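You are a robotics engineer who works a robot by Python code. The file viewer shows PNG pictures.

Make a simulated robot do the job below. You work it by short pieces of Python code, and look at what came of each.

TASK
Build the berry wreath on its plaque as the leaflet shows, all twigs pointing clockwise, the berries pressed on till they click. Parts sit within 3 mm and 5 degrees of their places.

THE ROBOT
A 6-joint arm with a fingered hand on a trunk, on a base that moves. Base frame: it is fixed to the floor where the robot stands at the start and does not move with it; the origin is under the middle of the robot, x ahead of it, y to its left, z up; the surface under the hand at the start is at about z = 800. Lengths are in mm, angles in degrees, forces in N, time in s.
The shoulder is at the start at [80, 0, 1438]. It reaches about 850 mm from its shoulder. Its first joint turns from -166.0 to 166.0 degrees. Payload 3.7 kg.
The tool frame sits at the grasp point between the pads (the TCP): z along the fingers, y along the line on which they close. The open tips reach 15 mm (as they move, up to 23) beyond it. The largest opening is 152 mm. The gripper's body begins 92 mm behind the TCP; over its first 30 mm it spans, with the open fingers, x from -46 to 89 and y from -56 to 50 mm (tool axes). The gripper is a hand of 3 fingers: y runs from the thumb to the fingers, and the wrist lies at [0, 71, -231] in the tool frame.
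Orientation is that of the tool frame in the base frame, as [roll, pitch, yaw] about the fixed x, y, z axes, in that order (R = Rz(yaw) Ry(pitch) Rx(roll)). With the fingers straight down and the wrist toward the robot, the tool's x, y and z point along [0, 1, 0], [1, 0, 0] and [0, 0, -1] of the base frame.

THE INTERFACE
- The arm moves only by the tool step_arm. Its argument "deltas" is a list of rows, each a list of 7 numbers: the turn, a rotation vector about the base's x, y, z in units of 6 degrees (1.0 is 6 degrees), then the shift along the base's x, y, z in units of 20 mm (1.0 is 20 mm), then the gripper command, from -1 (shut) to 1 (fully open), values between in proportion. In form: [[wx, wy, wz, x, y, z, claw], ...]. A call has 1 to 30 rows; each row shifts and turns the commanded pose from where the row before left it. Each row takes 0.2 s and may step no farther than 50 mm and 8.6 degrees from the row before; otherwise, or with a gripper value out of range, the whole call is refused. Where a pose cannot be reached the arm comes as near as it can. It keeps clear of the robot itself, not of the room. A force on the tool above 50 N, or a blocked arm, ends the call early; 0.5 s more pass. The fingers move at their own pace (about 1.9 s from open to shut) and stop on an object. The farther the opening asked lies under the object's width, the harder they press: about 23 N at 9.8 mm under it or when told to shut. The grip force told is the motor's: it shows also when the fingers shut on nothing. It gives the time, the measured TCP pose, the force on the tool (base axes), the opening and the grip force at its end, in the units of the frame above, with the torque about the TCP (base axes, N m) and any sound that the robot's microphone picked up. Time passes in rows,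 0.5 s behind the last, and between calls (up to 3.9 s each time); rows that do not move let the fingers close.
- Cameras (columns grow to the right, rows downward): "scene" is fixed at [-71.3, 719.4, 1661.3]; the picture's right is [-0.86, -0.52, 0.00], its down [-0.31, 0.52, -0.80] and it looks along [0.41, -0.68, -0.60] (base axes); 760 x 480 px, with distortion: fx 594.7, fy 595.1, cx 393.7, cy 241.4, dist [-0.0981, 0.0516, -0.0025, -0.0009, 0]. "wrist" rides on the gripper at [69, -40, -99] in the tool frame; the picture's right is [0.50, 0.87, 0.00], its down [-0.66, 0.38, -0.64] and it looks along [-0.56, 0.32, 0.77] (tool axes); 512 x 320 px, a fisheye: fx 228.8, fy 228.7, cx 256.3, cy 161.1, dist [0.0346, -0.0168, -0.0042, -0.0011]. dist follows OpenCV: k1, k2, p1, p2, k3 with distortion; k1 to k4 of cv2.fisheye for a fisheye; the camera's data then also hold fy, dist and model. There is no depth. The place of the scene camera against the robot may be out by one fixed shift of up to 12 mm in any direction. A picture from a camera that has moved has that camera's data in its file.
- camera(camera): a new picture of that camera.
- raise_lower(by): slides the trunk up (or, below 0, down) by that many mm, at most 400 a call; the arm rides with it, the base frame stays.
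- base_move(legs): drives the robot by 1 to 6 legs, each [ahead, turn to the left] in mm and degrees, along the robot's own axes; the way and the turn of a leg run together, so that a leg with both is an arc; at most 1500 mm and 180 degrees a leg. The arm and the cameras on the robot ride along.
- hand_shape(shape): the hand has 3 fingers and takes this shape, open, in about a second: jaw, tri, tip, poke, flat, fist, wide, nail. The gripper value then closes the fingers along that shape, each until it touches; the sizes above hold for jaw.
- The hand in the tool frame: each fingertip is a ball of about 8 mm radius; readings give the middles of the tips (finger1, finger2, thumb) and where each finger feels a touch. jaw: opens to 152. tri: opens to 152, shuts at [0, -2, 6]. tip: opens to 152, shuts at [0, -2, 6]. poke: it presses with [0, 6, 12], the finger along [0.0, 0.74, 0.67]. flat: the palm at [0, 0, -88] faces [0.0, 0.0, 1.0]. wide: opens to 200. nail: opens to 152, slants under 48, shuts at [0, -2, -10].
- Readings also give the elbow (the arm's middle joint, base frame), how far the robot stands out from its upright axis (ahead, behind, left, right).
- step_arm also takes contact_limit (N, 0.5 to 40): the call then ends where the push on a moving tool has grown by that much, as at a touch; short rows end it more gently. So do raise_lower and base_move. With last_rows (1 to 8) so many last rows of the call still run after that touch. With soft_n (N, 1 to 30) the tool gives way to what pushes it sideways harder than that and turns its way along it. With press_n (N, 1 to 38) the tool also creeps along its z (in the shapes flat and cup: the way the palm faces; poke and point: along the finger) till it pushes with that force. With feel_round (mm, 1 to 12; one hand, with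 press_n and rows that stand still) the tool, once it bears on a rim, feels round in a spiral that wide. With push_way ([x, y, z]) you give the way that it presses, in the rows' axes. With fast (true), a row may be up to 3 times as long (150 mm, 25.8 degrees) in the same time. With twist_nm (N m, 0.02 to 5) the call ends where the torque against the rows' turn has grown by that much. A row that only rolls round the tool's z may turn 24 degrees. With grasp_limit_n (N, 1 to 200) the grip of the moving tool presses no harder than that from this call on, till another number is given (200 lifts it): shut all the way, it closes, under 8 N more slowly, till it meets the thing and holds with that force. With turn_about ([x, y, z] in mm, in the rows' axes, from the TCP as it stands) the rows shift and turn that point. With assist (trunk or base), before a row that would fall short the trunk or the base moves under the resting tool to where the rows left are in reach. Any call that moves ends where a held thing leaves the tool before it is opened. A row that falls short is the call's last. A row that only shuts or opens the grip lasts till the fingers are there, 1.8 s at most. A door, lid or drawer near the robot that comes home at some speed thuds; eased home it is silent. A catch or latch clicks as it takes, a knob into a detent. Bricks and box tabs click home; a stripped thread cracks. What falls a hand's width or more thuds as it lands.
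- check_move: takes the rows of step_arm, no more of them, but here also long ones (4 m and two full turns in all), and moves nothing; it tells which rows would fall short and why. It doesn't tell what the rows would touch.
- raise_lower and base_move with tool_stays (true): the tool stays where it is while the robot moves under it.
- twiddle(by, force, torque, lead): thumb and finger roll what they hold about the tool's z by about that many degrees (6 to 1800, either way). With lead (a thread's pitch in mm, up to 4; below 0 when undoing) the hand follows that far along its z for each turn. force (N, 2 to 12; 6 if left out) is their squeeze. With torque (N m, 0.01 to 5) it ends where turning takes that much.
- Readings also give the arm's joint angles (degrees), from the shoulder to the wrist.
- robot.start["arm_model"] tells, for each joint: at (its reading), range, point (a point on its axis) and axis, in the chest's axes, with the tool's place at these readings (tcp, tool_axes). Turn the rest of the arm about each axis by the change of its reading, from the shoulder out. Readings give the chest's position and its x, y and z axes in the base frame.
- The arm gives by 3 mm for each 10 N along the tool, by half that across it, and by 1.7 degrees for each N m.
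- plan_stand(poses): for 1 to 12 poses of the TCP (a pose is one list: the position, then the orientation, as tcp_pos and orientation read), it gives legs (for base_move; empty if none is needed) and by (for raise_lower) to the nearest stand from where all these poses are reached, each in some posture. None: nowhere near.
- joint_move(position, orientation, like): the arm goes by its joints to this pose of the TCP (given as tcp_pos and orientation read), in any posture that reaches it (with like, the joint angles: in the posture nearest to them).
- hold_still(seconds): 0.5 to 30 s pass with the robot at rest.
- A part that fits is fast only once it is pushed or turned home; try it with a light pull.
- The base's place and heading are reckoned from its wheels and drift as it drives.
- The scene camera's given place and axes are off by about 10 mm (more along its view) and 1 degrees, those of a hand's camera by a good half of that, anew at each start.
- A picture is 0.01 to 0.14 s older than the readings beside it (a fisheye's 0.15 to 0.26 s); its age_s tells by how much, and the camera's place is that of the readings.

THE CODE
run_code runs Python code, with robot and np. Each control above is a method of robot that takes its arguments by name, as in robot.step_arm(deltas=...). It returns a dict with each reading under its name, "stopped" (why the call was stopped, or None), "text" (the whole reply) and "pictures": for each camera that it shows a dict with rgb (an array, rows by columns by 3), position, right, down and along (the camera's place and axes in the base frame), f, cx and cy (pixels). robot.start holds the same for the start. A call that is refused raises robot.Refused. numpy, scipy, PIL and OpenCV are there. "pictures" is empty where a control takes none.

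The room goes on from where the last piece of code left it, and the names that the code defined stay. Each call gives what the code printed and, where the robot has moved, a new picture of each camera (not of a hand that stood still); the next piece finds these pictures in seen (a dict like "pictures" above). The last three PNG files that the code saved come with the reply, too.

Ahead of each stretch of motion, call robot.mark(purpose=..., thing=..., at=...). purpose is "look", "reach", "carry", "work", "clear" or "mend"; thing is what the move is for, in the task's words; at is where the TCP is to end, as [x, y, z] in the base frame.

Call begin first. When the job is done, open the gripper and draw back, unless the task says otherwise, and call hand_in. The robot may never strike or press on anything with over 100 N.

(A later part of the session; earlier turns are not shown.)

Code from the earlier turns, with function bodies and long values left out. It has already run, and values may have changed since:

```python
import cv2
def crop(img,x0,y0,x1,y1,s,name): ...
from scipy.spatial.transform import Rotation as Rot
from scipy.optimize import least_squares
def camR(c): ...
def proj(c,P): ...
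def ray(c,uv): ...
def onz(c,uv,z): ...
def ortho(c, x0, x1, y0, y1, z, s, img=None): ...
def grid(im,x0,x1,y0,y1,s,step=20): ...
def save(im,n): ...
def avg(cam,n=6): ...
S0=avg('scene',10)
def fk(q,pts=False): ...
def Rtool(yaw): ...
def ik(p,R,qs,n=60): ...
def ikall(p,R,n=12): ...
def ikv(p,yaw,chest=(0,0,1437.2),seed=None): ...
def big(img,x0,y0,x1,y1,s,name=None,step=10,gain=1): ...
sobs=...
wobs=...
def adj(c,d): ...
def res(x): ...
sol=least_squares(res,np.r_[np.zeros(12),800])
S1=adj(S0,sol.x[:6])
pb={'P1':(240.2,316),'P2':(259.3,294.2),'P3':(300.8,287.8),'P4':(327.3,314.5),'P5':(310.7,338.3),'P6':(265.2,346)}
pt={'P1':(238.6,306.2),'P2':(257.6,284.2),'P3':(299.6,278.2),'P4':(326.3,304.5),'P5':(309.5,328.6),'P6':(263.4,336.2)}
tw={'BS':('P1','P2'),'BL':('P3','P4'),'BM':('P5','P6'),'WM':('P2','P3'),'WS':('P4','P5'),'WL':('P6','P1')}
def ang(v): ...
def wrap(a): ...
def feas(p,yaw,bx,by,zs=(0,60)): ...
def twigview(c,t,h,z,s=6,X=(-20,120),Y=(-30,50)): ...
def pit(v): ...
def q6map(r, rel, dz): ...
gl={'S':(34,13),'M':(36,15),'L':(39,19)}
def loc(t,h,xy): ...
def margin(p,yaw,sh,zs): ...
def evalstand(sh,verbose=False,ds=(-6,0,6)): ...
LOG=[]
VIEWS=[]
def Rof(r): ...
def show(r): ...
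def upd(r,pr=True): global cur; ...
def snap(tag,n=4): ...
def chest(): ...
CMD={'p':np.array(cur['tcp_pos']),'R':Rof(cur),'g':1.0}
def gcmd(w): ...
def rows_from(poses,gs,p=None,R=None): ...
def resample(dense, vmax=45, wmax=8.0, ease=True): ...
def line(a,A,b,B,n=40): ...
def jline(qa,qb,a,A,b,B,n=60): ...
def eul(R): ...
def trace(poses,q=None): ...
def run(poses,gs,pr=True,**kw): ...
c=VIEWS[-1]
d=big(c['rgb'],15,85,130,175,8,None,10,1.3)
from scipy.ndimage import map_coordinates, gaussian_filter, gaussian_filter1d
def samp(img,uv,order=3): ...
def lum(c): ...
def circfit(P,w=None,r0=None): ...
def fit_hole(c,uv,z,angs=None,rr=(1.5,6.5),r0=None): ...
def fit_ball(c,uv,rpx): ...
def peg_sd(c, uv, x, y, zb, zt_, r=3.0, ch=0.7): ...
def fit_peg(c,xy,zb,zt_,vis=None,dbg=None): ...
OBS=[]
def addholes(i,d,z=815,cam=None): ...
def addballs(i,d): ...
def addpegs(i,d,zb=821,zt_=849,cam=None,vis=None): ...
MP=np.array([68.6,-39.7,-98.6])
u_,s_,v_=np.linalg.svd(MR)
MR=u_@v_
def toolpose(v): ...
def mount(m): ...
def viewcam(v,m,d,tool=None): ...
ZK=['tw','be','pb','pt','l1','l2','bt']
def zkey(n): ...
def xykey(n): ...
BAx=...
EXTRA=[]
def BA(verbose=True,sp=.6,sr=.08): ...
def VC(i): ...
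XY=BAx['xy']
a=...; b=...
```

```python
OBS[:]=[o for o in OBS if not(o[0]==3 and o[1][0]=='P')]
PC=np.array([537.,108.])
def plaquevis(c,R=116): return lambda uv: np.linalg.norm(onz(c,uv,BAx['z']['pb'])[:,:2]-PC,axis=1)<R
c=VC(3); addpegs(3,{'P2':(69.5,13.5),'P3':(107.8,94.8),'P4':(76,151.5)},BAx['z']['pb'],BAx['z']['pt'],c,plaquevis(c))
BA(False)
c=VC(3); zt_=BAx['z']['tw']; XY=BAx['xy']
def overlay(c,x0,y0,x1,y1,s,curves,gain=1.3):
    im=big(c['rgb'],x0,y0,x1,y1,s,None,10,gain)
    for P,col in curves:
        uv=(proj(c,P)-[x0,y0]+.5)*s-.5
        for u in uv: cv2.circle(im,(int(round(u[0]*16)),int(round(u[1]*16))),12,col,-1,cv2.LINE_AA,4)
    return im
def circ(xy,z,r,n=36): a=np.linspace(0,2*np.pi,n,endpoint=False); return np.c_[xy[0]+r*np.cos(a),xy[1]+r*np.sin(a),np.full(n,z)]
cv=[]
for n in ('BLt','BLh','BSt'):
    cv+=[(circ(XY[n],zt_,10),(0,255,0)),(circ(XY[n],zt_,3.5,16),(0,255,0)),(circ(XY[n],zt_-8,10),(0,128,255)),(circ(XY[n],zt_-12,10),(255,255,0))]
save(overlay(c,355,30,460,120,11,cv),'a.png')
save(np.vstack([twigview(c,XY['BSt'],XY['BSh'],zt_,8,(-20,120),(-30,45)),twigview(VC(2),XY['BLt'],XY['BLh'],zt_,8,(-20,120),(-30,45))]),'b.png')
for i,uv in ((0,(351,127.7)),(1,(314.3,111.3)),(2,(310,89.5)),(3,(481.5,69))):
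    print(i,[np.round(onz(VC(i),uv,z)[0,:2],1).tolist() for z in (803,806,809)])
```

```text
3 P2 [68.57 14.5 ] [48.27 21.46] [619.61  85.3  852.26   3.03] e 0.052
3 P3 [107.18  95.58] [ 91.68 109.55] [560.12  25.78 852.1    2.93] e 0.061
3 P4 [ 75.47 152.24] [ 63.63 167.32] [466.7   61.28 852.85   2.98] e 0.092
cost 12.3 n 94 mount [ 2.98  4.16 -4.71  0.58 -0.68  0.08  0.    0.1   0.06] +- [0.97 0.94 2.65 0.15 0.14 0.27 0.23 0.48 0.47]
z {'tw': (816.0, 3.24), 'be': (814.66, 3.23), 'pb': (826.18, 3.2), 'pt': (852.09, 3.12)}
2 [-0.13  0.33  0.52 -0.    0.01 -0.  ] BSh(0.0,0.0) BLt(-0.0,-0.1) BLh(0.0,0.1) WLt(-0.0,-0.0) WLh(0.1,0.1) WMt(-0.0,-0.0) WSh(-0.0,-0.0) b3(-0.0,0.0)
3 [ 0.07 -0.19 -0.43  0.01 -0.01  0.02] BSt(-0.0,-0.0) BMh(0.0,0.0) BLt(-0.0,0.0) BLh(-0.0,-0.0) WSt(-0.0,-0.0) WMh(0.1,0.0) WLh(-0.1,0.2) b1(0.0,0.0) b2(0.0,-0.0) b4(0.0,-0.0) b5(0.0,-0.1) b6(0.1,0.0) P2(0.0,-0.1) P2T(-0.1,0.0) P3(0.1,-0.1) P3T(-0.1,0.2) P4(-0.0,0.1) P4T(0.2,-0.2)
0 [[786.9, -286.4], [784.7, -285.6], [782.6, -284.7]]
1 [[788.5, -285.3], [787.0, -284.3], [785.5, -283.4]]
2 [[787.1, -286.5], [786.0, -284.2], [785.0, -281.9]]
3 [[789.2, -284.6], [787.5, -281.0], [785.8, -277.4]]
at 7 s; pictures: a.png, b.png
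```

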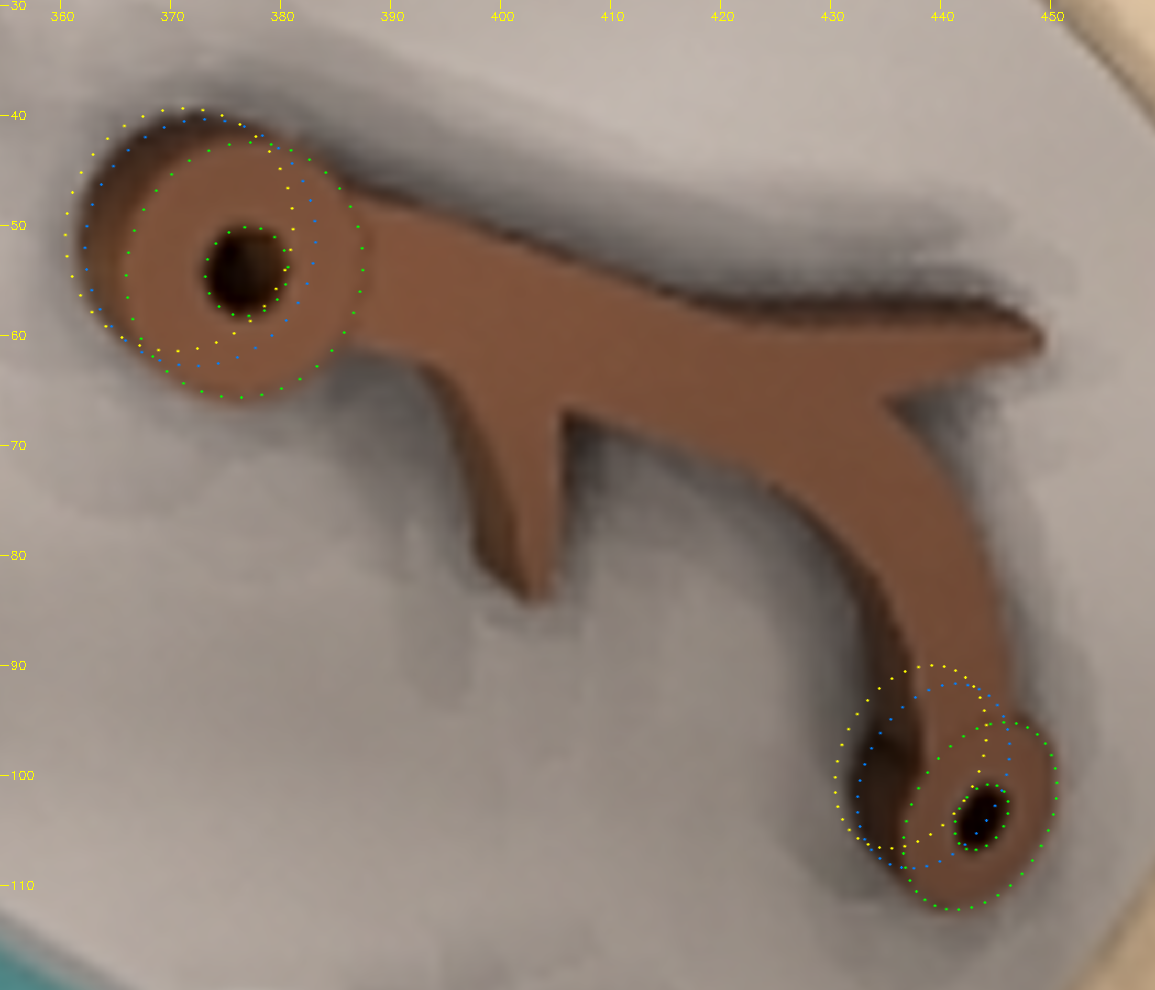

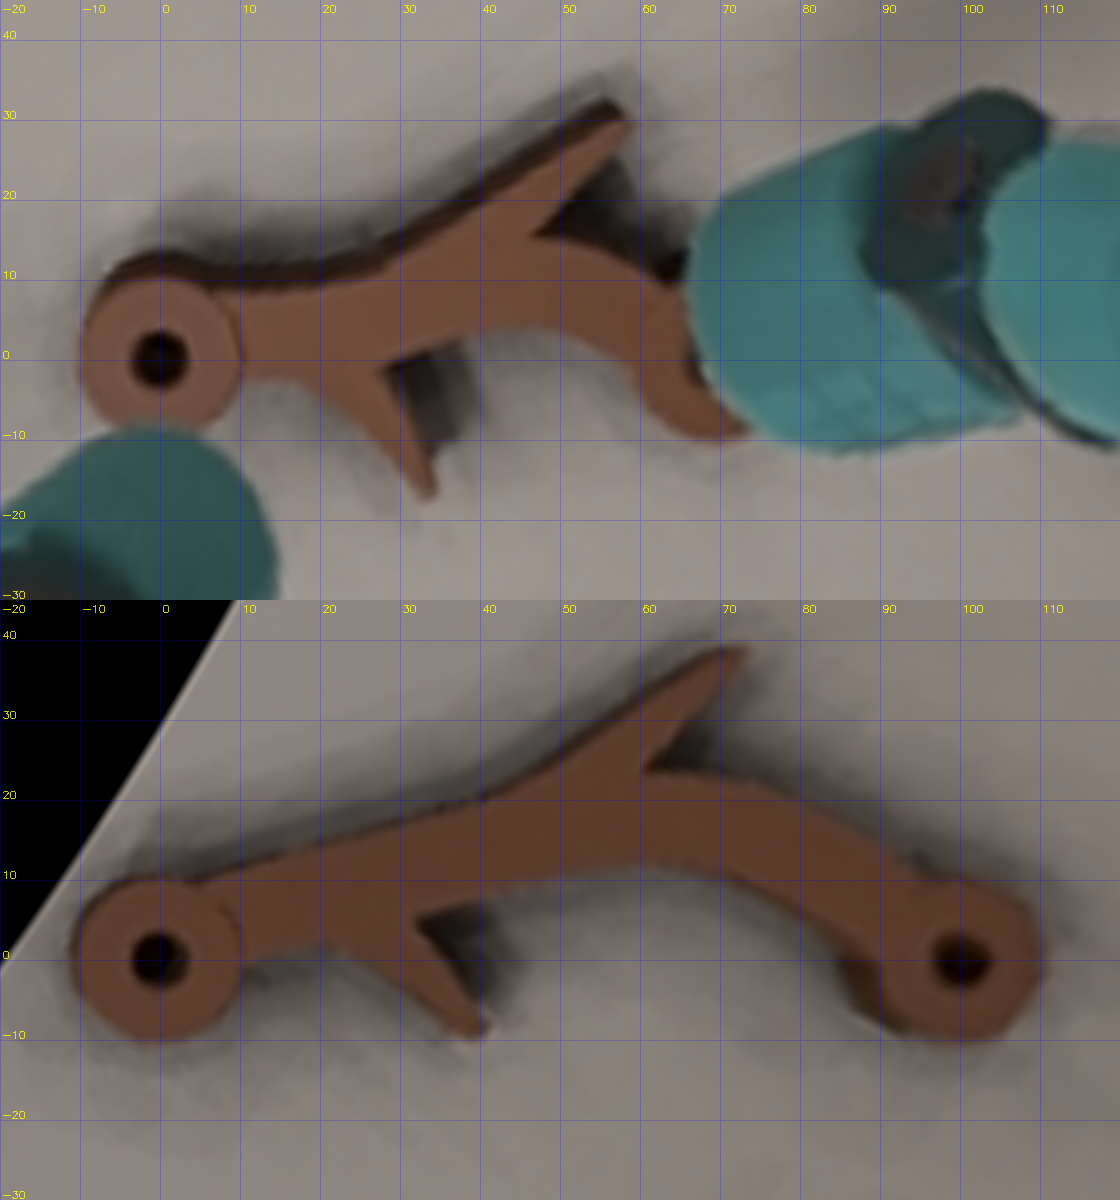

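```python
LEN={'S':69.4,'M':85.0,'L':100.1}
OUT={'S':[(7,8.7),(14,8.5),(21,9.3),(28,11.3),(34,14.8),(42,19.7),(50,25),(57,30),(59,29.2),(52,21.5),(46.5,15.5),(52,15),(58,12.5),(63,9),(69,0),(59,-1),(54,2.3),(48,3.7),(42,3.7),(36,2),(27.5,-1),(31,-8),(34.3,-16.5),(32.5,-17),(27,-10),(21,-4.7),(15,-2.3),(10,-2.3),(0,0)],
'L':[(5,9.5),(10,11),(20,14),(30,16.5),(40,19.5),(48,24),(60,32),(71,39),(73.5,38.5),(66,30),(60.5,23.5),(70,23),(80,19),(90,12.5),(95,9.5),(100,0),(90,-1),(85,2),(78,7.5),(70,10.5),(60,11.7),(50,10.3),(40,7.7),(32,5),(37,-1),(41,-8.5),(39,-10),(32,-4.5),(24,1),(18,1.5),(10,-1),(0,0)],
'M':[(7,9.2),(20,11),(30,13.5),(40,18.7),(52,26.5),(65,34.5),(67,33),(60,26),(53.5,19.5),(62,18.5),(72,14),(78,9.5),(85,0),(74,-1),(68,3.5),(60,6.8),(52,7.4),(42,5.5),(29.5,1.5),(34,-6),(37.5,-13.5),(35,-14.5),(28,-7),(21,-1.5),(15,-0.5),(10,-1.5),(0,0)]}
def sdist(k,p):
    d=-cv2.pointPolygonTest(np.float32(OUT[k]),(float(p[0]),float(p[1])),True)
    return min(d,np.hypot(*p)-10.4,np.hypot(p[0]-LEN[k],p[1])-10.4)
def tri(cx,cy,a,r): return [np.array([cx+r*np.cos(np.radians(a+b)),cy+r*np.sin(np.radians(a+b))]) for b in (-90,150,30)]
for k,xs in (('S',(32,34,36)),('M',(33,35,37,39)),('L',(38,40,42,44))):
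    for cx in xs:
        s=least_squares(lambda x:[sdist(k,p)-8 for p in tri(cx,*x)],[gl[k][1],22,20],diff_step=1e-3)
        cy,a,r=s.x; print(k,cx,np.round(s.x,1),np.round(tri(cx,*s.x),1).tolist())
        for ro in (26,29):
            print('     r',ro,[ (da,dn,np.round([sdist(k,p)-8 for p in tri(cx-dn*np.sin(np.radians(a)),cy+dn*np.cos(np.radians(a)),a+da,ro)],1).tolist()) for da,dn in ((0,2),(-5,1),(-5,2))])
```

```text
S 32 [14.2 23.3 21. ] [[40.3, -5.1], [11.2, 16.6], [44.5, 31.0]]
     r 26 [(0, 2, [1.8, 1.4, 3.5]), (-5, 1, [-0.4, 2.8, 0.4]), (-5, 2, [-0.4, 3.6, 1.3])]
     r 29 [(0, 2, [1.9, 1.1, 4.5]), (-5, 1, [-0.5, 2.8, 1.0]), (-5, 2, [-0.6, 3.6, 2.0])]
S 34 [14.7 25.1 21.1] [[42.9, -4.3], [13.0, 16.5], [46.1, 32.0]]
     r 26 [(0, 2, [2.7, 1.7, 3.6]), (-5, 1, [2.4, 3.2, 0.5]), (-5, 2, [2.4, 3.9, 1.4])]
     r 29 [(0, 2, [4.9, 1.1, 4.6]), (-5, 1, [2.4, 2.8, 1.2]), (-5, 2, [2.3, 3.6, 2.2])]
S 36 [15.2 26.5 21.8] [[45.7, -4.3], [14.2, 16.6], [48.1, 33.4]]
     r 26 [(0, 2, [1.9, 2.0, 3.5]), (-5, 1, [3.8, 3.4, 0.3]), (-5, 2, [2.9, 4.2, 1.3])]
     r 29 [(0, 2, [4.3, 1.4, 4.7]), (-5, 1, [5.1, 3.2, 1.5]), (-5, 2, [5.0, 3.9, 2.4])]
M 33 [15.7 23.  20.1] [[40.9, -2.8], [13.1, 18.1], [45.1, 31.7]]
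     r 26 [(0, 2, [-0.6, 3.3, 4.2]), (-5, 1, [-2.9, 4.7, 1.1]), (-5, 2, [-2.8, 5.5, 2.1])]
     r 29 [(0, 2, [-0.7, 2.9, 5.3]), (-5, 1, [-3.2, 4.6, 1.9]), (-5, 2, [-3.2, 5.5, 2.9])]
M 35 [13.8 22.4 27.5] [[45.5, -11.6], [7.8, 17.5], [51.8, 35.6]]
     r 26 [(0, 2, [0.2, 1.6, 1.3]), (-5, 1, [-2.1, 2.8, -1.8]), (-5, 2, [-2.1, 3.8, -0.8])]
     r 29 [(0, 2, [0.1, 1.9, 2.4]), (-5, 1, [-2.2, 3.6, -1.0]), (-5, 2, [-2.4, 4.4, -0.0])]
M 37 [16.9 25.3 20.8] [[45.9, -1.9], [16.3, 18.6], [48.8, 33.9]]
     r 26 [(0, 2, [3.1, 3.0, 4.1]), (-5, 1, [2.2, 4.3, 1.0]), (-5, 2, [2.2, 5.2, 2.0])]
     r 29 [(0, 2, [4.5, 3.7, 5.3]), (-5, 1, [2.0, 5.2, 1.9]), (-5, 2, [2.0, 6.1, 2.9])]
M 39 [17.5 26.4 21.1] [[48.4, -1.4], [17.9, 18.8], [50.7, 35.1]]
     r 26 [(0, 2, [2.8, 2.9, 4.0]), (-5, 1, [4.3, 4.1, 0.9]), (-5, 2, [3.3, 5.1, 1.9])]
     r 29 [(0, 2, [5.7, 3.5, 5.3]), (-5, 1, [4.6, 5.0, 2.0]), (-5, 2, [4.6, 5.9, 3.0])]
L 38 [18.5 22.6 21.6] [[46.3, -1.5], [16.5, 21.3], [51.2, 35.7]]
     r 26 [(0, 2, [-0.2, 3.8, 3.4]), (-5, 1, [-2.6, 4.8, 0.2]), (-5, 2, [-2.5, 5.8, 1.2])]
     r 29 [(0, 2, [-0.3, 5.0, 4.4]), (-5, 1, [-2.6, 6.3, 1.0]), (-5, 2, [-2.9, 7.3, 2.0])]
L 40 [20.  23.7 20.2] [[48.1, 1.5], [20.0, 22.2], [52.0, 36.2]]
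     r 26 [(0, 2, [2.7, 4.2, 4.0]), (-5, 1, [0.4, 5.2, 0.9]), (-5, 2, [0.4, 6.2, 1.8])]
     r 29 [(0, 2, [2.5, 5.3, 5.1]), (-5, 1, [0.1, 6.6, 1.7]), (-5, 2, [0.0, 7.6, 2.7])]
L 42 [20.8 24.7 20.5] [[50.6, 2.2], [21.6, 22.6], [53.8, 37.5]]
     r 26 [(0, 2, [3.5, 3.9, 4.0]), (-5, 1, [3.0, 4.9, 0.9]), (-5, 2, [3.0, 5.9, 1.9])]
     r 29 [(0, 2, [5.2, 5.0, 5.2]), (-5, 1, [2.8, 6.3, 1.8]), (-5, 2, [2.7, 7.3, 2.8])]
L 44 [21.5 25.8 20.9] [[53.1, 2.7], [23.1, 23.0], [55.8, 38.8]]
     r 26 [(0, 2, [2.9, 3.6, 4.0]), (-5, 1, [4.5, 4.7, 0.9]), (-5, 2, [3.5, 5.7, 1.9])]
     r 29 [(0, 2, [5.8, 4.6, 5.2]), (-5, 1, [5.4, 5.9, 1.8]), (-5, 2, [5.3, 6.9, 2.8])]
at 7 s; pictures: none, as the robot has not moved
```

```python
def ballcurve(c,P,r,n=36):
    d=P-c['position']; d/=np.linalg.norm(d); e1=np.cross(d,[0,0,1.]); e1/=np.linalg.norm(e1); e2=np.cross(d,e1); a=np.linspace(0,2*np.pi,n,endpoint=False)
    return P+r*(np.cos(a)[:,None]*e1+np.sin(a)[:,None]*e2)
def tipsW(c): return c['tcpE']+c['tips']@c['RtE'].T
c=VC(3); save(overlay(c,160,85,345,215,6,[(ballcurve(c,P,r),col) for P in tipsW(c) for r,col in ((8,(255,0,0)),(10,(255,255,0)))]),'a.png')
c=VC(1); cv=[(ballcurve(c,P,r),col) for P in tipsW(c) for r,col in ((8,(255,0,0)),(10,(255,255,0)))]
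save(np.hstack([overlay(c,85,50,145,120,6,cv),overlay(c,222,190,282,260,6,cv),overlay(c,355,50,415,120,6,cv)]),'b.png')
```

```text
at 7 s; pictures: a.png, b.png
```

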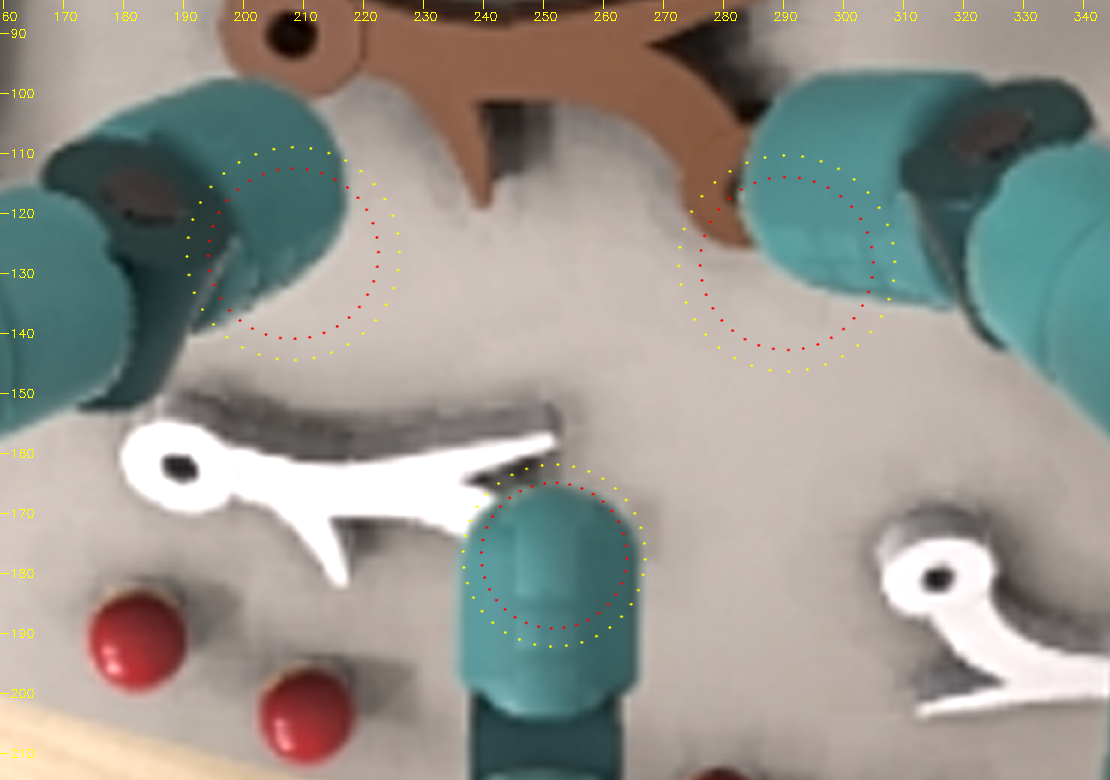

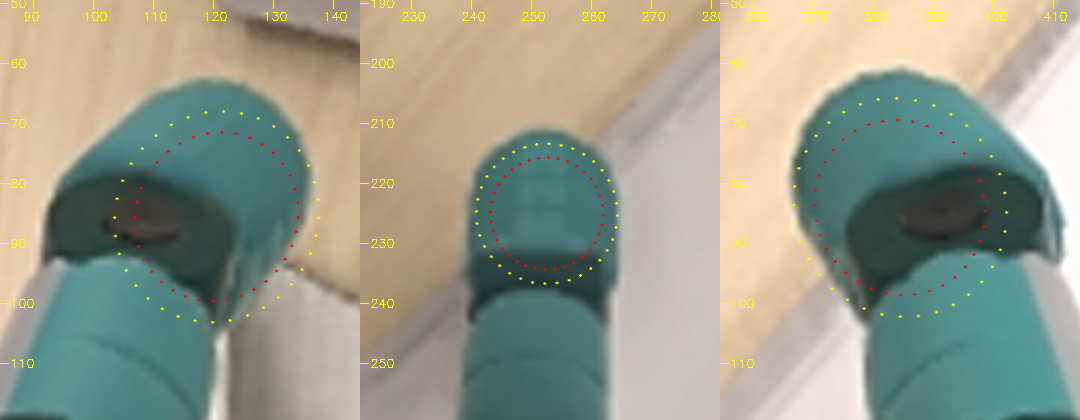

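```python
def fit_tip(c,uv,rpx,a0,a1):
    I=np.asarray(c['rgb'],np.float64); T=(I[...,1]-I[...,0])/(I[...,0]+I[...,1]+10)
    A=np.radians(np.linspace(a0,a1,25)); D=np.c_[np.cos(A),-np.sin(A)]; rs=np.arange(rpx*.6,rpx*1.4,.05)
    v=samp(T,np.array(uv)+D[:,None,:]*rs[None,:,None]); k=(-gaussian_filter1d(v,8,axis=1,order=1,mode='nearest')).argmax(1)
    E=np.array(uv)+D*rs[k][:,None]; return E
TIPE={}
for i,d in ((1,[((384,79),18,60,200),((252,222.5),12,0,180),((119,80),18,-20,120)]),(2,[((351,92),18,80,230),((251.5,207),13,0,180),((154,95),18,-50,100)]),(3,[((301,114),18,95,260),((251,180),15,0,180),((199,115),18,-60,90)])):
    c=VC(i); cv=[]
    for j,(uv,rp,a0,a1) in enumerate(d):
        E=fit_tip(c,uv,rp,a0,a1); V=ray(c,E)@c['RtE']; o=c['RtE'].T@(c['position']-c['tcpE']); TIPE[i,j]=E
        for R in (10,):
            f=lambda P: np.linalg.norm(np.cross(V,P-o),axis=1)-R
            s=least_squares(f,c['tips'][j]); print(i,j,'R',R,np.round(s.x,1),'r',np.hypot(*s.x[:2]).round(1),'rep',c['tips'][j],np.std(s.fun).round(2))
def f(x):
    m=BAx['m'].copy(); m[:3]=x[:3]; r=[(m[:3]-BAx['m'][:3])/[1,1,3]]
    for k,i in enumerate((1,2,3)):
        c=viewcam(VIEWS[i],m,np.zeros(6)); o=c['RtE'].T@(c['position']-c['tcpE'])
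        for j,a in enumerate((30,150,-90)):
            V=ray(c,TIPE[i,j])@c['RtE']; rr=x[4+2*k]+np.hypot(*c['tips'][j][:2])
            P=np.array([rr*np.cos(np.radians(a)),rr*np.sin(np.radians(a)),x[5+2*k]])
            r.append((np.linalg.norm(np.cross(V,P-o),axis=1)-x[3])/.5)
    return np.concatenate(r)
s=least_squares(f,np.r_[BAx['m'][:3],10,0,6,0,6,0,6]); print(np.round(s.x,2),np.std(s.fun)*.5)
```

```text
1 0 R 10 [74.7 41.2  7.5] r 85.3 rep [72.8 41.7  6.2] 0.06
1 1 R 10 [-75.7  43.1  10. ] r 87.1 rep [-73.1  42.2   6.2] 0.17
1 2 R 10 [  2.1 -85.3   5.5] r 85.3 rep [ -0.6 -83.6   6.5] 0.07
2 0 R 10 [57.  28.8  4.6] r 63.9 rep [51.5 29.4  5.3] 0.13
2 1 R 10 [-53.9  30.6   7.5] r 62.0 rep [-52.6  30.4   5.4] 0.1
2 2 R 10 [  4.2 -62.1   2.8] r 62.3 rep [  0.1 -61.4   5.6] 0.14
3 0 R 10 [29.6 15.2 10.2] r 33.2 rep [22.2 12.9  3.9] 0.29
3 1 R 10 [-26.1  14.8   5.4] r 30.0 rep [-21.9  13.    4.5] 0.2
3 2 R 10 [  8.  -35.5  -3.2] r 36.4 rep [ -0.4 -27.    4.7] 0.58
[-0.41  5.86 -4.71 10.17 -1.47  3.33  0.95  4.08  6.69  4.56] 0.7333967626993146
at 7 s; pictures: none, as the robot has not moved
```

```python
RB=9.7
for k,xs in (('S',(33,34,35,36)),('M',(37,38,39,40)),('L',(41,42,43,44))):
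    for cx in xs:
        s=least_squares(lambda x:[sdist(k,p)-RB for p in tri(cx,*x)],[gl[k][1]+2,24,22],diff_step=1e-3)
        cy,a,r=s.x; print(k,cx,np.round(s.x,1),np.round(tri(cx,*s.x),1).tolist())
        for ro in (29,32):
            print('     r',ro,[ (da,dn,np.round([sdist(k,p)-RB for p in tri(cx-dn*np.sin(np.radians(a)),cy+dn*np.cos(np.radians(a)),a+da,ro)],1).tolist()) for da,dn in ((0,2),(-2,3),(-5,2))])
```

```text
S 33 [15.7 23.6 23.9] [[42.6, -6.2], [9.3, 18.3], [47.2, 34.9]]
     r 29 [(0, 2, [1.9, 0.9, 3.5]), (-2, 3, [0.8, 2.8, 3.6]), (-5, 2, [-0.7, 3.4, 1.1])]
     r 32 [(0, 2, [2.0, 1.0, 4.8]), (-2, 3, [0.8, 3.0, 4.8]), (-5, 2, [-0.8, 3.7, 2.4])]
S 34 [15.9 24.3 24.1] [[43.9, -6.0], [10.0, 18.3], [48.0, 35.5]]
     r 29 [(0, 2, [2.7, 1.0, 3.6]), (-2, 3, [2.1, 2.8, 3.6]), (-5, 2, [0.7, 3.5, 1.2])]
     r 32 [(0, 2, [3.4, 0.9, 5.0]), (-2, 3, [2.2, 2.9, 5.1]), (-5, 2, [0.6, 3.6, 2.7])]
S 35 [16.2 25.  24.5] [[45.4, -6.0], [10.6, 18.3], [49.0, 36.2]]
     r 29 [(0, 2, [2.3, 1.1, 3.6]), (-2, 3, [1.8, 2.9, 3.7]), (-5, 2, [2.0, 3.6, 1.3])]
     r 32 [(0, 2, [4.2, 0.8, 5.2]), (-2, 3, [3.6, 2.8, 5.3]), (-5, 2, [2.0, 3.6, 3.0])]
S 36 [16.4 25.7 24.9] [[46.8, -6.0], [11.2, 18.3], [50.0, 36.9]]
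     r 29 [(0, 2, [1.7, 1.2, 3.6]), (-2, 3, [1.5, 3.0, 3.8]), (-5, 2, [2.9, 3.7, 1.5])]
     r 32 [(0, 2, [2.9, 0.8, 5.4]), (-2, 3, [3.9, 2.7, 5.6]), (-5, 2, [3.3, 3.6, 3.4])]
M 37 [17.8 24.8 23.4] [[46.8, -3.5], [13.7, 19.9], [50.5, 37.0]]
     r 29 [(0, 2, [3.0, 3.2, 4.2]), (-2, 3, [2.0, 5.0, 4.2]), (-5, 2, [0.5, 5.6, 1.8])]
     r 32 [(0, 2, [3.1, 2.8, 5.4]), (-2, 3, [1.9, 4.7, 5.3]), (-5, 2, [0.3, 5.6, 2.8])]
M 38 [18.1 25.4 23.6] [[48.1, -3.2], [14.5, 20.0], [51.4, 37.5]]
     r 29 [(0, 2, [3.3, 3.1, 4.2]), (-2, 3, [2.6, 5.0, 4.2]), (-5, 2, [1.8, 5.5, 1.8])]
     r 32 [(0, 2, [4.4, 3.0, 5.4]), (-2, 3, [3.2, 4.9, 5.3]), (-5, 2, [1.6, 5.8, 2.8])]
M 39 [18.4 25.9 23.8] [[49.4, -3.0], [15.3, 20.1], [52.3, 38.1]]
     r 29 [(0, 2, [3.1, 3.0, 4.1]), (-2, 3, [2.4, 4.9, 4.2]), (-5, 2, [3.0, 5.4, 1.8])]
     r 32 [(0, 2, [5.7, 3.3, 5.4]), (-2, 3, [4.5, 5.1, 5.3]), (-5, 2, [2.9, 6.0, 2.8])]
M 40 [18.7 26.4 24. ] [[50.6, -2.7], [16.1, 20.3], [53.3, 38.7]]
     r 29 [(0, 2, [2.9, 2.9, 4.1]), (-2, 3, [2.2, 4.8, 4.2]), (-5, 2, [3.5, 5.4, 1.8])]
     r 32 [(0, 2, [5.7, 3.5, 5.4]), (-2, 3, [5.1, 5.4, 5.3]), (-5, 2, [4.2, 6.2, 2.8])]
L 41 [21.3 24.3 22.9] [[50.4, 0.4], [18.2, 23.5], [54.4, 39.9]]
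     r 29 [(0, 2, [2.6, 4.3, 4.2]), (-2, 3, [1.6, 6.2, 4.3]), (-5, 2, [0.0, 6.6, 1.8])]
     r 32 [(0, 2, [2.9, 5.4, 5.4]), (-2, 3, [1.6, 7.4, 5.3]), (-5, 2, [0.2, 7.9, 2.7])]
L 42 [21.7 24.8 23.1] [[51.7, 0.7], [19.0, 23.8], [55.3, 40.5]]
     r 29 [(0, 2, [3.8, 4.1, 4.2]), (-2, 3, [2.9, 6.0, 4.3]), (-5, 2, [1.3, 6.4, 1.9])]
     r 32 [(0, 2, [4.2, 5.2, 5.4]), (-2, 3, [2.9, 7.3, 5.3]), (-5, 2, [1.5, 7.8, 2.7])]
L 43 [22.  25.2 23.3] [[52.9, 0.9], [19.8, 23.9], [56.3, 41.1]]
     r 29 [(0, 2, [3.5, 4.0, 4.2]), (-2, 3, [2.9, 5.9, 4.2]), (-5, 2, [2.6, 6.3, 1.8])]
     r 32 [(0, 2, [5.5, 5.0, 5.3]), (-2, 3, [4.2, 7.1, 5.3]), (-5, 2, [2.7, 7.6, 2.7])]
L 44 [22.3 25.6 23.6] [[54.2, 1.1], [20.5, 24.1], [57.3, 41.8]]
     r 29 [(0, 2, [3.3, 3.8, 4.1]), (-2, 3, [2.6, 5.7, 4.2]), (-5, 2, [3.8, 6.1, 1.8])]
     r 32 [(0, 2, [6.1, 4.9, 5.3]), (-2, 3, [5.4, 6.9, 5.3]), (-5, 2, [4.0, 7.4, 2.7])]
at 7 s; pictures: none, as the robot has not moved
```

```python
APP={'S':(33.7,18.9,23),'M':(38.2,20.8,24.5),'L':(42.2,24.4,24)}
LONE={'th':-90,'f1':30,'f2':150}
def pickpose(n,lone):
    t,h=BAx['xy'][n+'t'],BAx['xy'][n+'h']; cx,cy,a=APP[n[1]]
    return loc(t,h,(cx,cy)),wrap(ang(h-t)+a-90+LONE[lone])
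def goto(p,yaw,g=None,vmax=45,wmax=8,R=None,pr=True,**kw):
    R=Rtool(yaw) if R is None else R
    ps=resample(line(CMD['p'],CMD['R'],np.array(p,float),R),vmax,wmax)
    return run(ps,CMD['g'] if g is None else g,pr,**kw)
def outline(n,t,h,z):
    k=n[1]; P=np.array(OUT[k],float); Q=np.concatenate([np.linspace(a,b,max(2,int(np.linalg.norm(b-a)/2)),endpoint=False) for a,b in zip(P,np.roll(P,-1,0))])
    return np.array([[*loc(t,h,q),z] for q in Q])
p,yaw=pickpose('BS','f2'); print(p,yaw)
goto([p[0],p[1],836],yaw,vmax=25); c=snap('v4'); c=VC(4)
cv=[(outline('BS',XY['BSt'],XY['BSh'],BAx['z']['tw']),(0,255,0))]+[(circ(XY[n],BAx['z']['tw'],3.5,12),(255,255,0)) for n in XY if n[0] in 'BW']
save(overlay(c,130,60,380,230,5,cv),'a.png')
```

```text
[623.57940202 -87.50000631] 2.186983107832731
time_s 8.3 | tcp_pos [622.1, -88.1, 836.0] | orientation [-179.9, 0.1, 1.9] | wrist_force [0.1, -1.1, 3.6] | moment [0.12, 0.03, 0.02] | grip_width 44.3 | grasp_force 0.0 | fingertips [[25.9, 15.2, 5.9], [-25.4, 14.6, 5.7], [-0.1, -28.9, 5.7]] | joint angles [20.1, 30.0, 0.0, 57.3, 37.5, -102.0, 71.2] | chest position [112.2, 0.1, 1390.3] | stopped None
    touch [None, None, [-1.4, -31.8, 15.3]]
    joints allow a turn about the tool's z of [90.0, -250.0]
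at 8 s; pictures: scene, wrist, a.png
```

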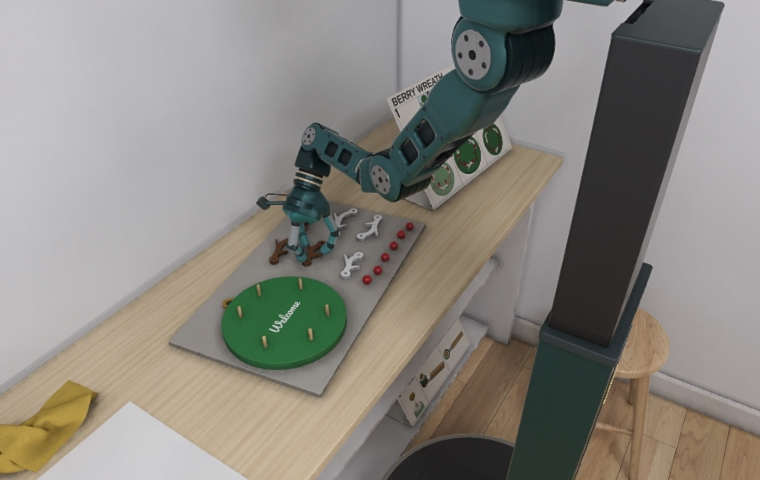

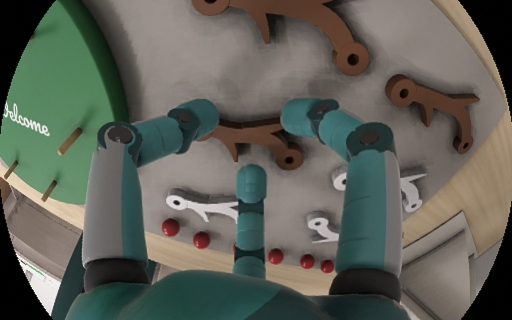

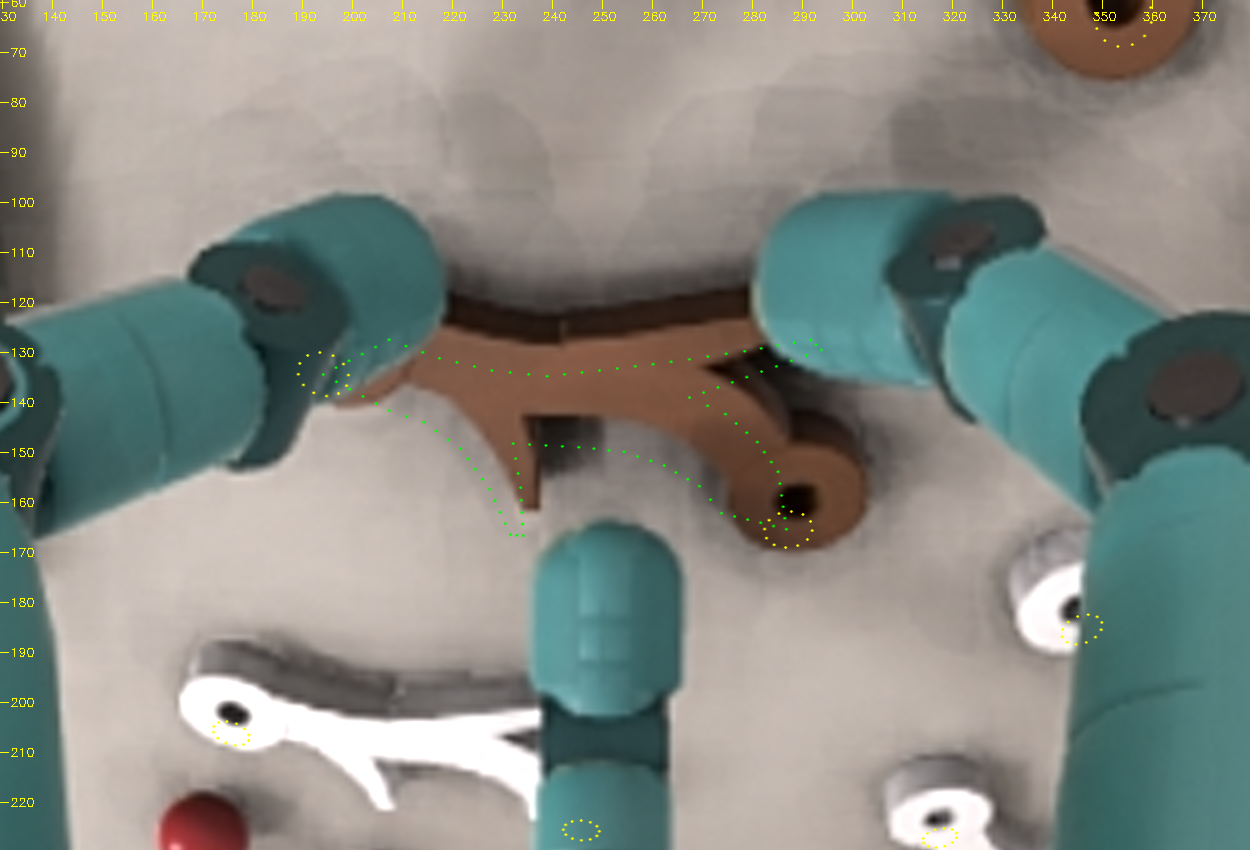

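```python
v=VIEWS[4]; print(v['position'],v['Rt'].T@(v['position']-v['tcp']),seen['wrist']['position'],v['age_s'])
print(np.abs(seen['wrist']['rgb']-v['rgb']).mean())
print(LOG[-1]['text']); print(LOG[-2]['text'])
c=VC(4)
addholes(4,{'BSh':(288.8,159.6),'WSt':(176.3,202),'WMh':(317,223),'BMh':(352.5,60),'BLt':(402,94),'BLh':(466,145)},816,c)
addballs(4,{'b1':(170,227,9),'b2':(201,240,9),'b4':(276,257,8),'b5':(307,262,7),'b6':(327,267,6)})
def resect(i,d0=None,prior=(5,1)):
    g=[o for o in OBS if o[0]==i]; P=np.array([[*BAx['xy'][xykey(o[1])],BAx['z'][zkey(o[1])]] for o in g]); uv=np.array([o[2] for o in g]); sg=np.array([o[3] for o in g]); T=toolpose(VIEWS[i])
    f=lambda d: np.r_[((proj(viewcam(VIEWS[i],BAx['m'],d,T),P)-uv)/sg[:,None]).ravel(),d[:3]/prior[0],d[3:]/prior[1]]
    s=least_squares(f,np.zeros(6),loss='soft_l1',f_scale=2); print('resect',np.round(s.x,2),[(o[1],np.round(e*o[3],1).tolist()) for o,e in zip(g,s.fun[:-6].reshape(-1,2))]); return s.x
d=resect(4)
```

```text
[690.3 -46.9 936.5] [  69.35298668  -39.09172349 -100.55312225] [690.3 -46.9 936.5] 0.231
3.1770844
time_s: 8.3
tcp_pos: [622.1, -88.1, 836.0]
orientation: [-179.9, 0.1, 1.9]
wrist_force: [0.1, -1.1, 3.6]
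moment: [0.12, 0.03, 0.02]
grip_width: 44.3
grasp_force: 0.0
shape: jaw
fingertips: [[25.9, 15.2, 5.9], [-25.4, 14.6, 5.7], [-0.1, -28.9, 5.7]]
touch: [-, -, [-1.4, -31.8, 15.3]]
joint angles: [20.1, 30.0, 0.0, 57.3, 37.5, -102.0, 71.2]
elbow: [380.6, -67.2, 1112.9]
joints allow a turn about the tool's z of: [90.0, -250.0]
trunk travel left (down, up): [-753.0, 87.0]
robot x, y, heading: [112.3, -3.5, 0.1]
stands out: [604.0, 268.0, 304.0, 304.0]
chest position: [112.2, 0.1, 1390.3]
chest axes: [[1.0, -0.0006, 0.0006], [0.0006, 1.0, 0.0], [-0.0006, 0.0, 1.0]]
time_s: 7.1
tcp_pos: [612.5, -92.3, 888.9]
orientation: [179.9, 0.1, 0.0]
wrist_force: [0.0, -0.4, -0.5]
moment: [0.01, 0.01, 0.02]
grip_width: 43.6
grasp_force: 0.0
shape: jaw
fingertips: [[22.2, 12.9, 3.9], [-21.9, 13.0, 4.5], [-0.4, -27.0, 4.7]]
joint angles: [21.2, 27.0, 0.0, 74.2, 40.2, -112.2, 80.8]
elbow: [368.2, -65.1, 1103.2]
joints allow a turn about the tool's z of: [90.0, 0.0]
trunk travel left (down, up): [-753.0, 87.0]
robot x, y, heading: [112.3, -3.5, 0.1]
stands out: [595.0, 268.0, 304.0, 304.0]
chest position: [113.1, 0.8, 1390.9]
chest axes: [[1.0, -0.0006, -0.0002], [0.0006, 1.0, 0.0001], [0.0002, -0.0001, 1.0]]
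4 BSh [288.93 159.84] r 3.14 e 0.22 [ 615.6 -123.5  816. ]
4 WSt [176.24 202.29] r 3.19 e 0.21 [521.7 -69.5 816. ]
4 WMh [317.39 223.22] r 2.76 e 0.28 [ 566.5 -196.8  816. ]
4 BMh [352.8   59.16] r 3.49 e 0.08 [ 695.1 -110.6  816. ]
4 BLt [403.7  93. ] r 3.45 e 0.10 [ 702.1 -154.1  816. ]
4 BLh [465.27 145.21] r 3.27 e 0.21 [ 718.1 -251.3  816. ]
4 b1 [170.13 227.13] R 8.75 e 0.54 [482.3 -73.2 815. ]
4 b2 [201.04 239.84] R 8.62 e 0.55 [ 478.8 -109.1  815. ]
4 b4 [275.3  256.16] R 8.71 e 0.16 [ 491.1 -196.8  815. ]
4 b5 [306.96 261.22] R 8.70 e 0.12 [ 497.5 -241.1  815. ]
4 b6 [326.93 266.18] R 8.67 e 0.16 [ 496.4 -279.   815. ]
resect [-1.44 -0.64  3.54  0.16  0.16 -0.  ] [('BSh', [-1.5, 0.9]), ('WSt', [0.4, -0.4]), ('WMh', [0.2, 0.2]), ('BMh', [0.5, -0.2]), ('BLt', [-0.1, -0.1]), ('BLh', [-0.2, -0.0]), ('b1', [0.2, -0.2]), ('b2', [0.2, -0.1]), ('b4', [0.1, -0.1]), ('b5', [0.0, 0.1]), ('b6', [0.0, 0.1])]
at 8 s; pictures: none, as the robot has not moved
```

```python
r=robot.camera(camera='wrist'); print(r.keys(),r['pictures']['wrist']['position'])
print(robot.check_move(deltas=[[0,0,0,0,0,0,CMD['g']]])['text'])
r=upd(robot.hold_still(seconds=0.5)); 
w=robot.camera(camera='wrist')['pictures']['wrist']; print(w['position'],np.abs(w['rgb']-VIEWS[4]['rgb']).mean())
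s=avg('scene',6); big(s['rgb'],255,195,365,285,10,'a.png',10,1.4)
big(VIEWS[4]['rgb'],150,70,350,200,6,'b.png',10,1.4)
```

```text
dict_keys(['stopped', 'text', 'taken', 'pictures']) [690.3 -46.9 936.5]
every row is in reach
fingertips at the last pose, as now bent (base frame): [[649.0, -101.0, 829.0], [597.0, -103.0, 829.0], [622.0, -57.0, 829.0]]
time_s 8.8 | tcp_pos [622.4, -88.1, 835.9] | orientation [-179.7, 0.0, 2.3] | wrist_force [-0.8, 0.7, 4.2] | moment [0.16, 0.01, 0.02] | grip_width 44.3 | grasp_force 0.1 | fingertips [[25.9, 15.2, 5.9], [-25.4, 14.6, 5.7], [-0.1, -28.9, 5.7]] | joint angles [20.2, 30.2, 0.0, 56.9, 37.6, -102.2, 70.5] | chest position [112.1, 0.2, 1390.2] | stopped None
    mean force [-0.68, 0.1, 4.69]
    touch [None, None, [-2.1, -32.5, 15.6]]
[688.5 -47.1 935.2] 8.606918
at 9 s; pictures: scene, wrist, a.png, b.png
```

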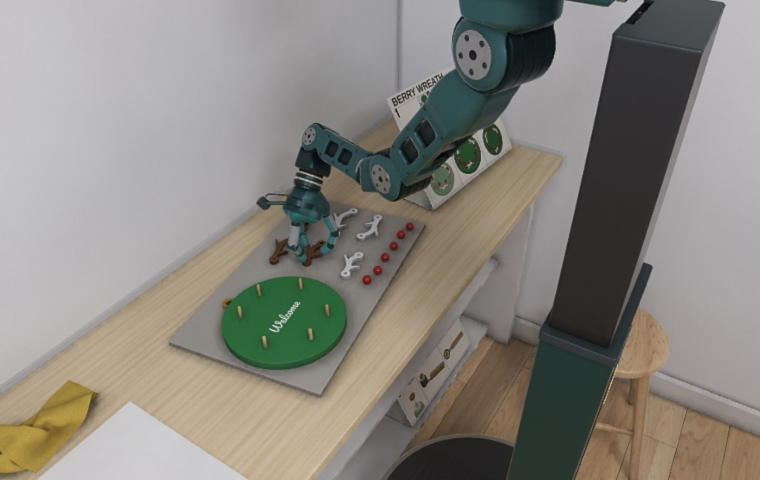

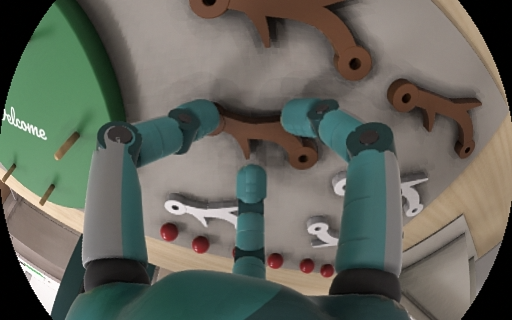

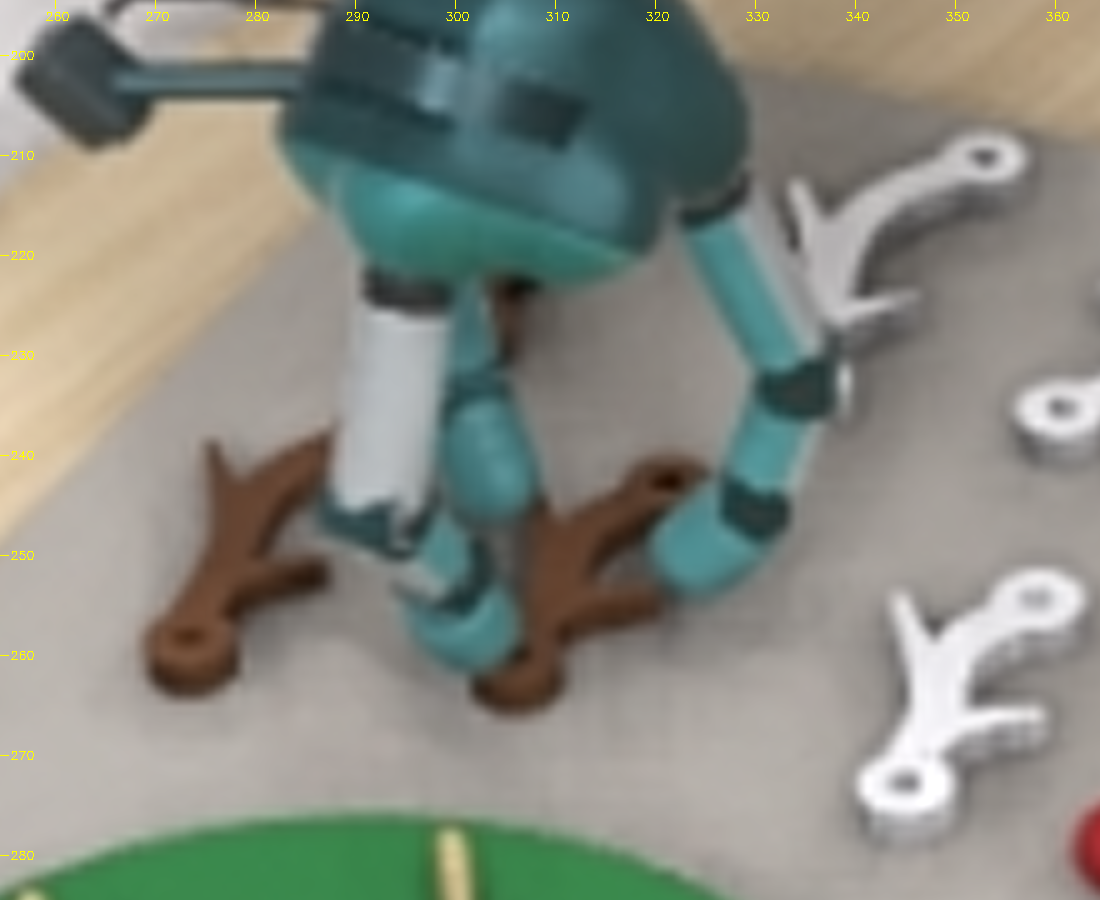

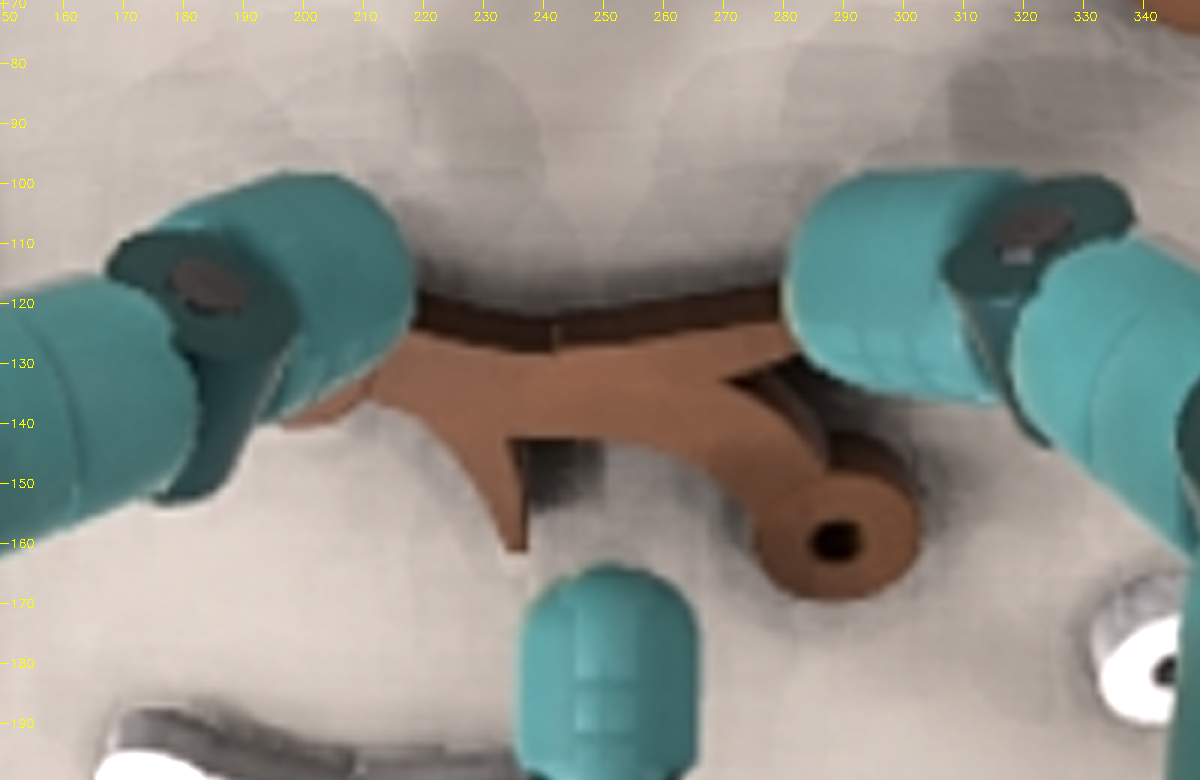

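```python
snap('v5'); c=VC(5)
addholes(5,{'WSt':(175,207),'WMh':(317,228),'BMh':(355,63),'BLt':(405,97),'BLh':(468,150),'BMt':(209,2)},816,c)
OBS[:]=[o for o in OBS if not(o[0]==5 and o[1]=='BMt') and not (o[0]==4 and o[1]=='BSh')]
addballs(5,{'b1':(169,231,9),'b2':(200,244,9),'b4':(275,260,8),'b5':(307,266,7),'b6':(327,270,6)})
d=resect(5); BAx['d'][5]=d; c=VC(5)
cv=[(outline('BS',XY['BSt'],XY['BSh'],BAx['z']['tw']),(0,255,0))]+[(circ(XY[n],BAx['z']['tw'],3.5,12),(255,255,0)) for n in XY if n[0] in 'BW']+[(ballcurve(c,P,8),(255,0,0)) for P in tipsW(c)]
save(overlay(c,150,70,350,210,6,cv),'a.png')
big(c['rgb'],0,0,512,320,2.5,'b.png',20)
big(S0['rgb'],255,195,365,285,10,'c.png',10,1.4)
```

```text
5 WSt [174.79 207.22] r 3.43 e 0.19 [514.6 -71.2 816. ]
5 WMh [317.3  228.51] r 3.24 e 0.22 [ 561.4 -202.2  816. ]
5 BMh [354.71  63.46] r 3.60 e 0.07 [ 693.7 -112.4  816. ]
5 BLt [405.97  97.77] r 3.53 e 0.12 [ 701.1 -156.9  816. ]
5 BLh [467.07 149.64] r 3.40 e 0.17 [ 718.1 -256.5  816. ]
5 BMt [208.56  -2.47] r 4.05 e 0.87 [679.6 -27.7 816. ]
5 b1 [168.8  231.63] R 8.94 e 0.56 [474.9 -75.3 815. ]
5 b2 [200.09 244.26] R 8.91 e 0.50 [ 472. -112.  815.]
5 b4 [274.85 260.51] R 8.99 e 0.14 [ 485.1 -201.4  815. ]
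5 b5 [306.69 265.68] R 8.82 e 0.24 [ 491.4 -247.   815. ]
5 b6 [326.74 270.38] R 8.83 e 0.30 [ 490.7 -285.6  815. ]
resect [ 0.39 -0.48 -0.72 -0.01  0.17 -0.43] [('WSt', [0.0, 0.0]), ('WMh', [0.2, 0.1]), ('BMh', [0.0, -0.1]), ('BLt', [-0.1, 0.1]), ('BLh', [-0.0, 0.1]), ('b1', [-0.0, -0.0]), ('b2', [-0.0, 0.1]), ('b4', [0.0, -0.0]), ('b5', [0.0, -0.1]), ('b6', [0.1, -0.1])]
at 9 s; pictures: a.png, b.png, c.png
```

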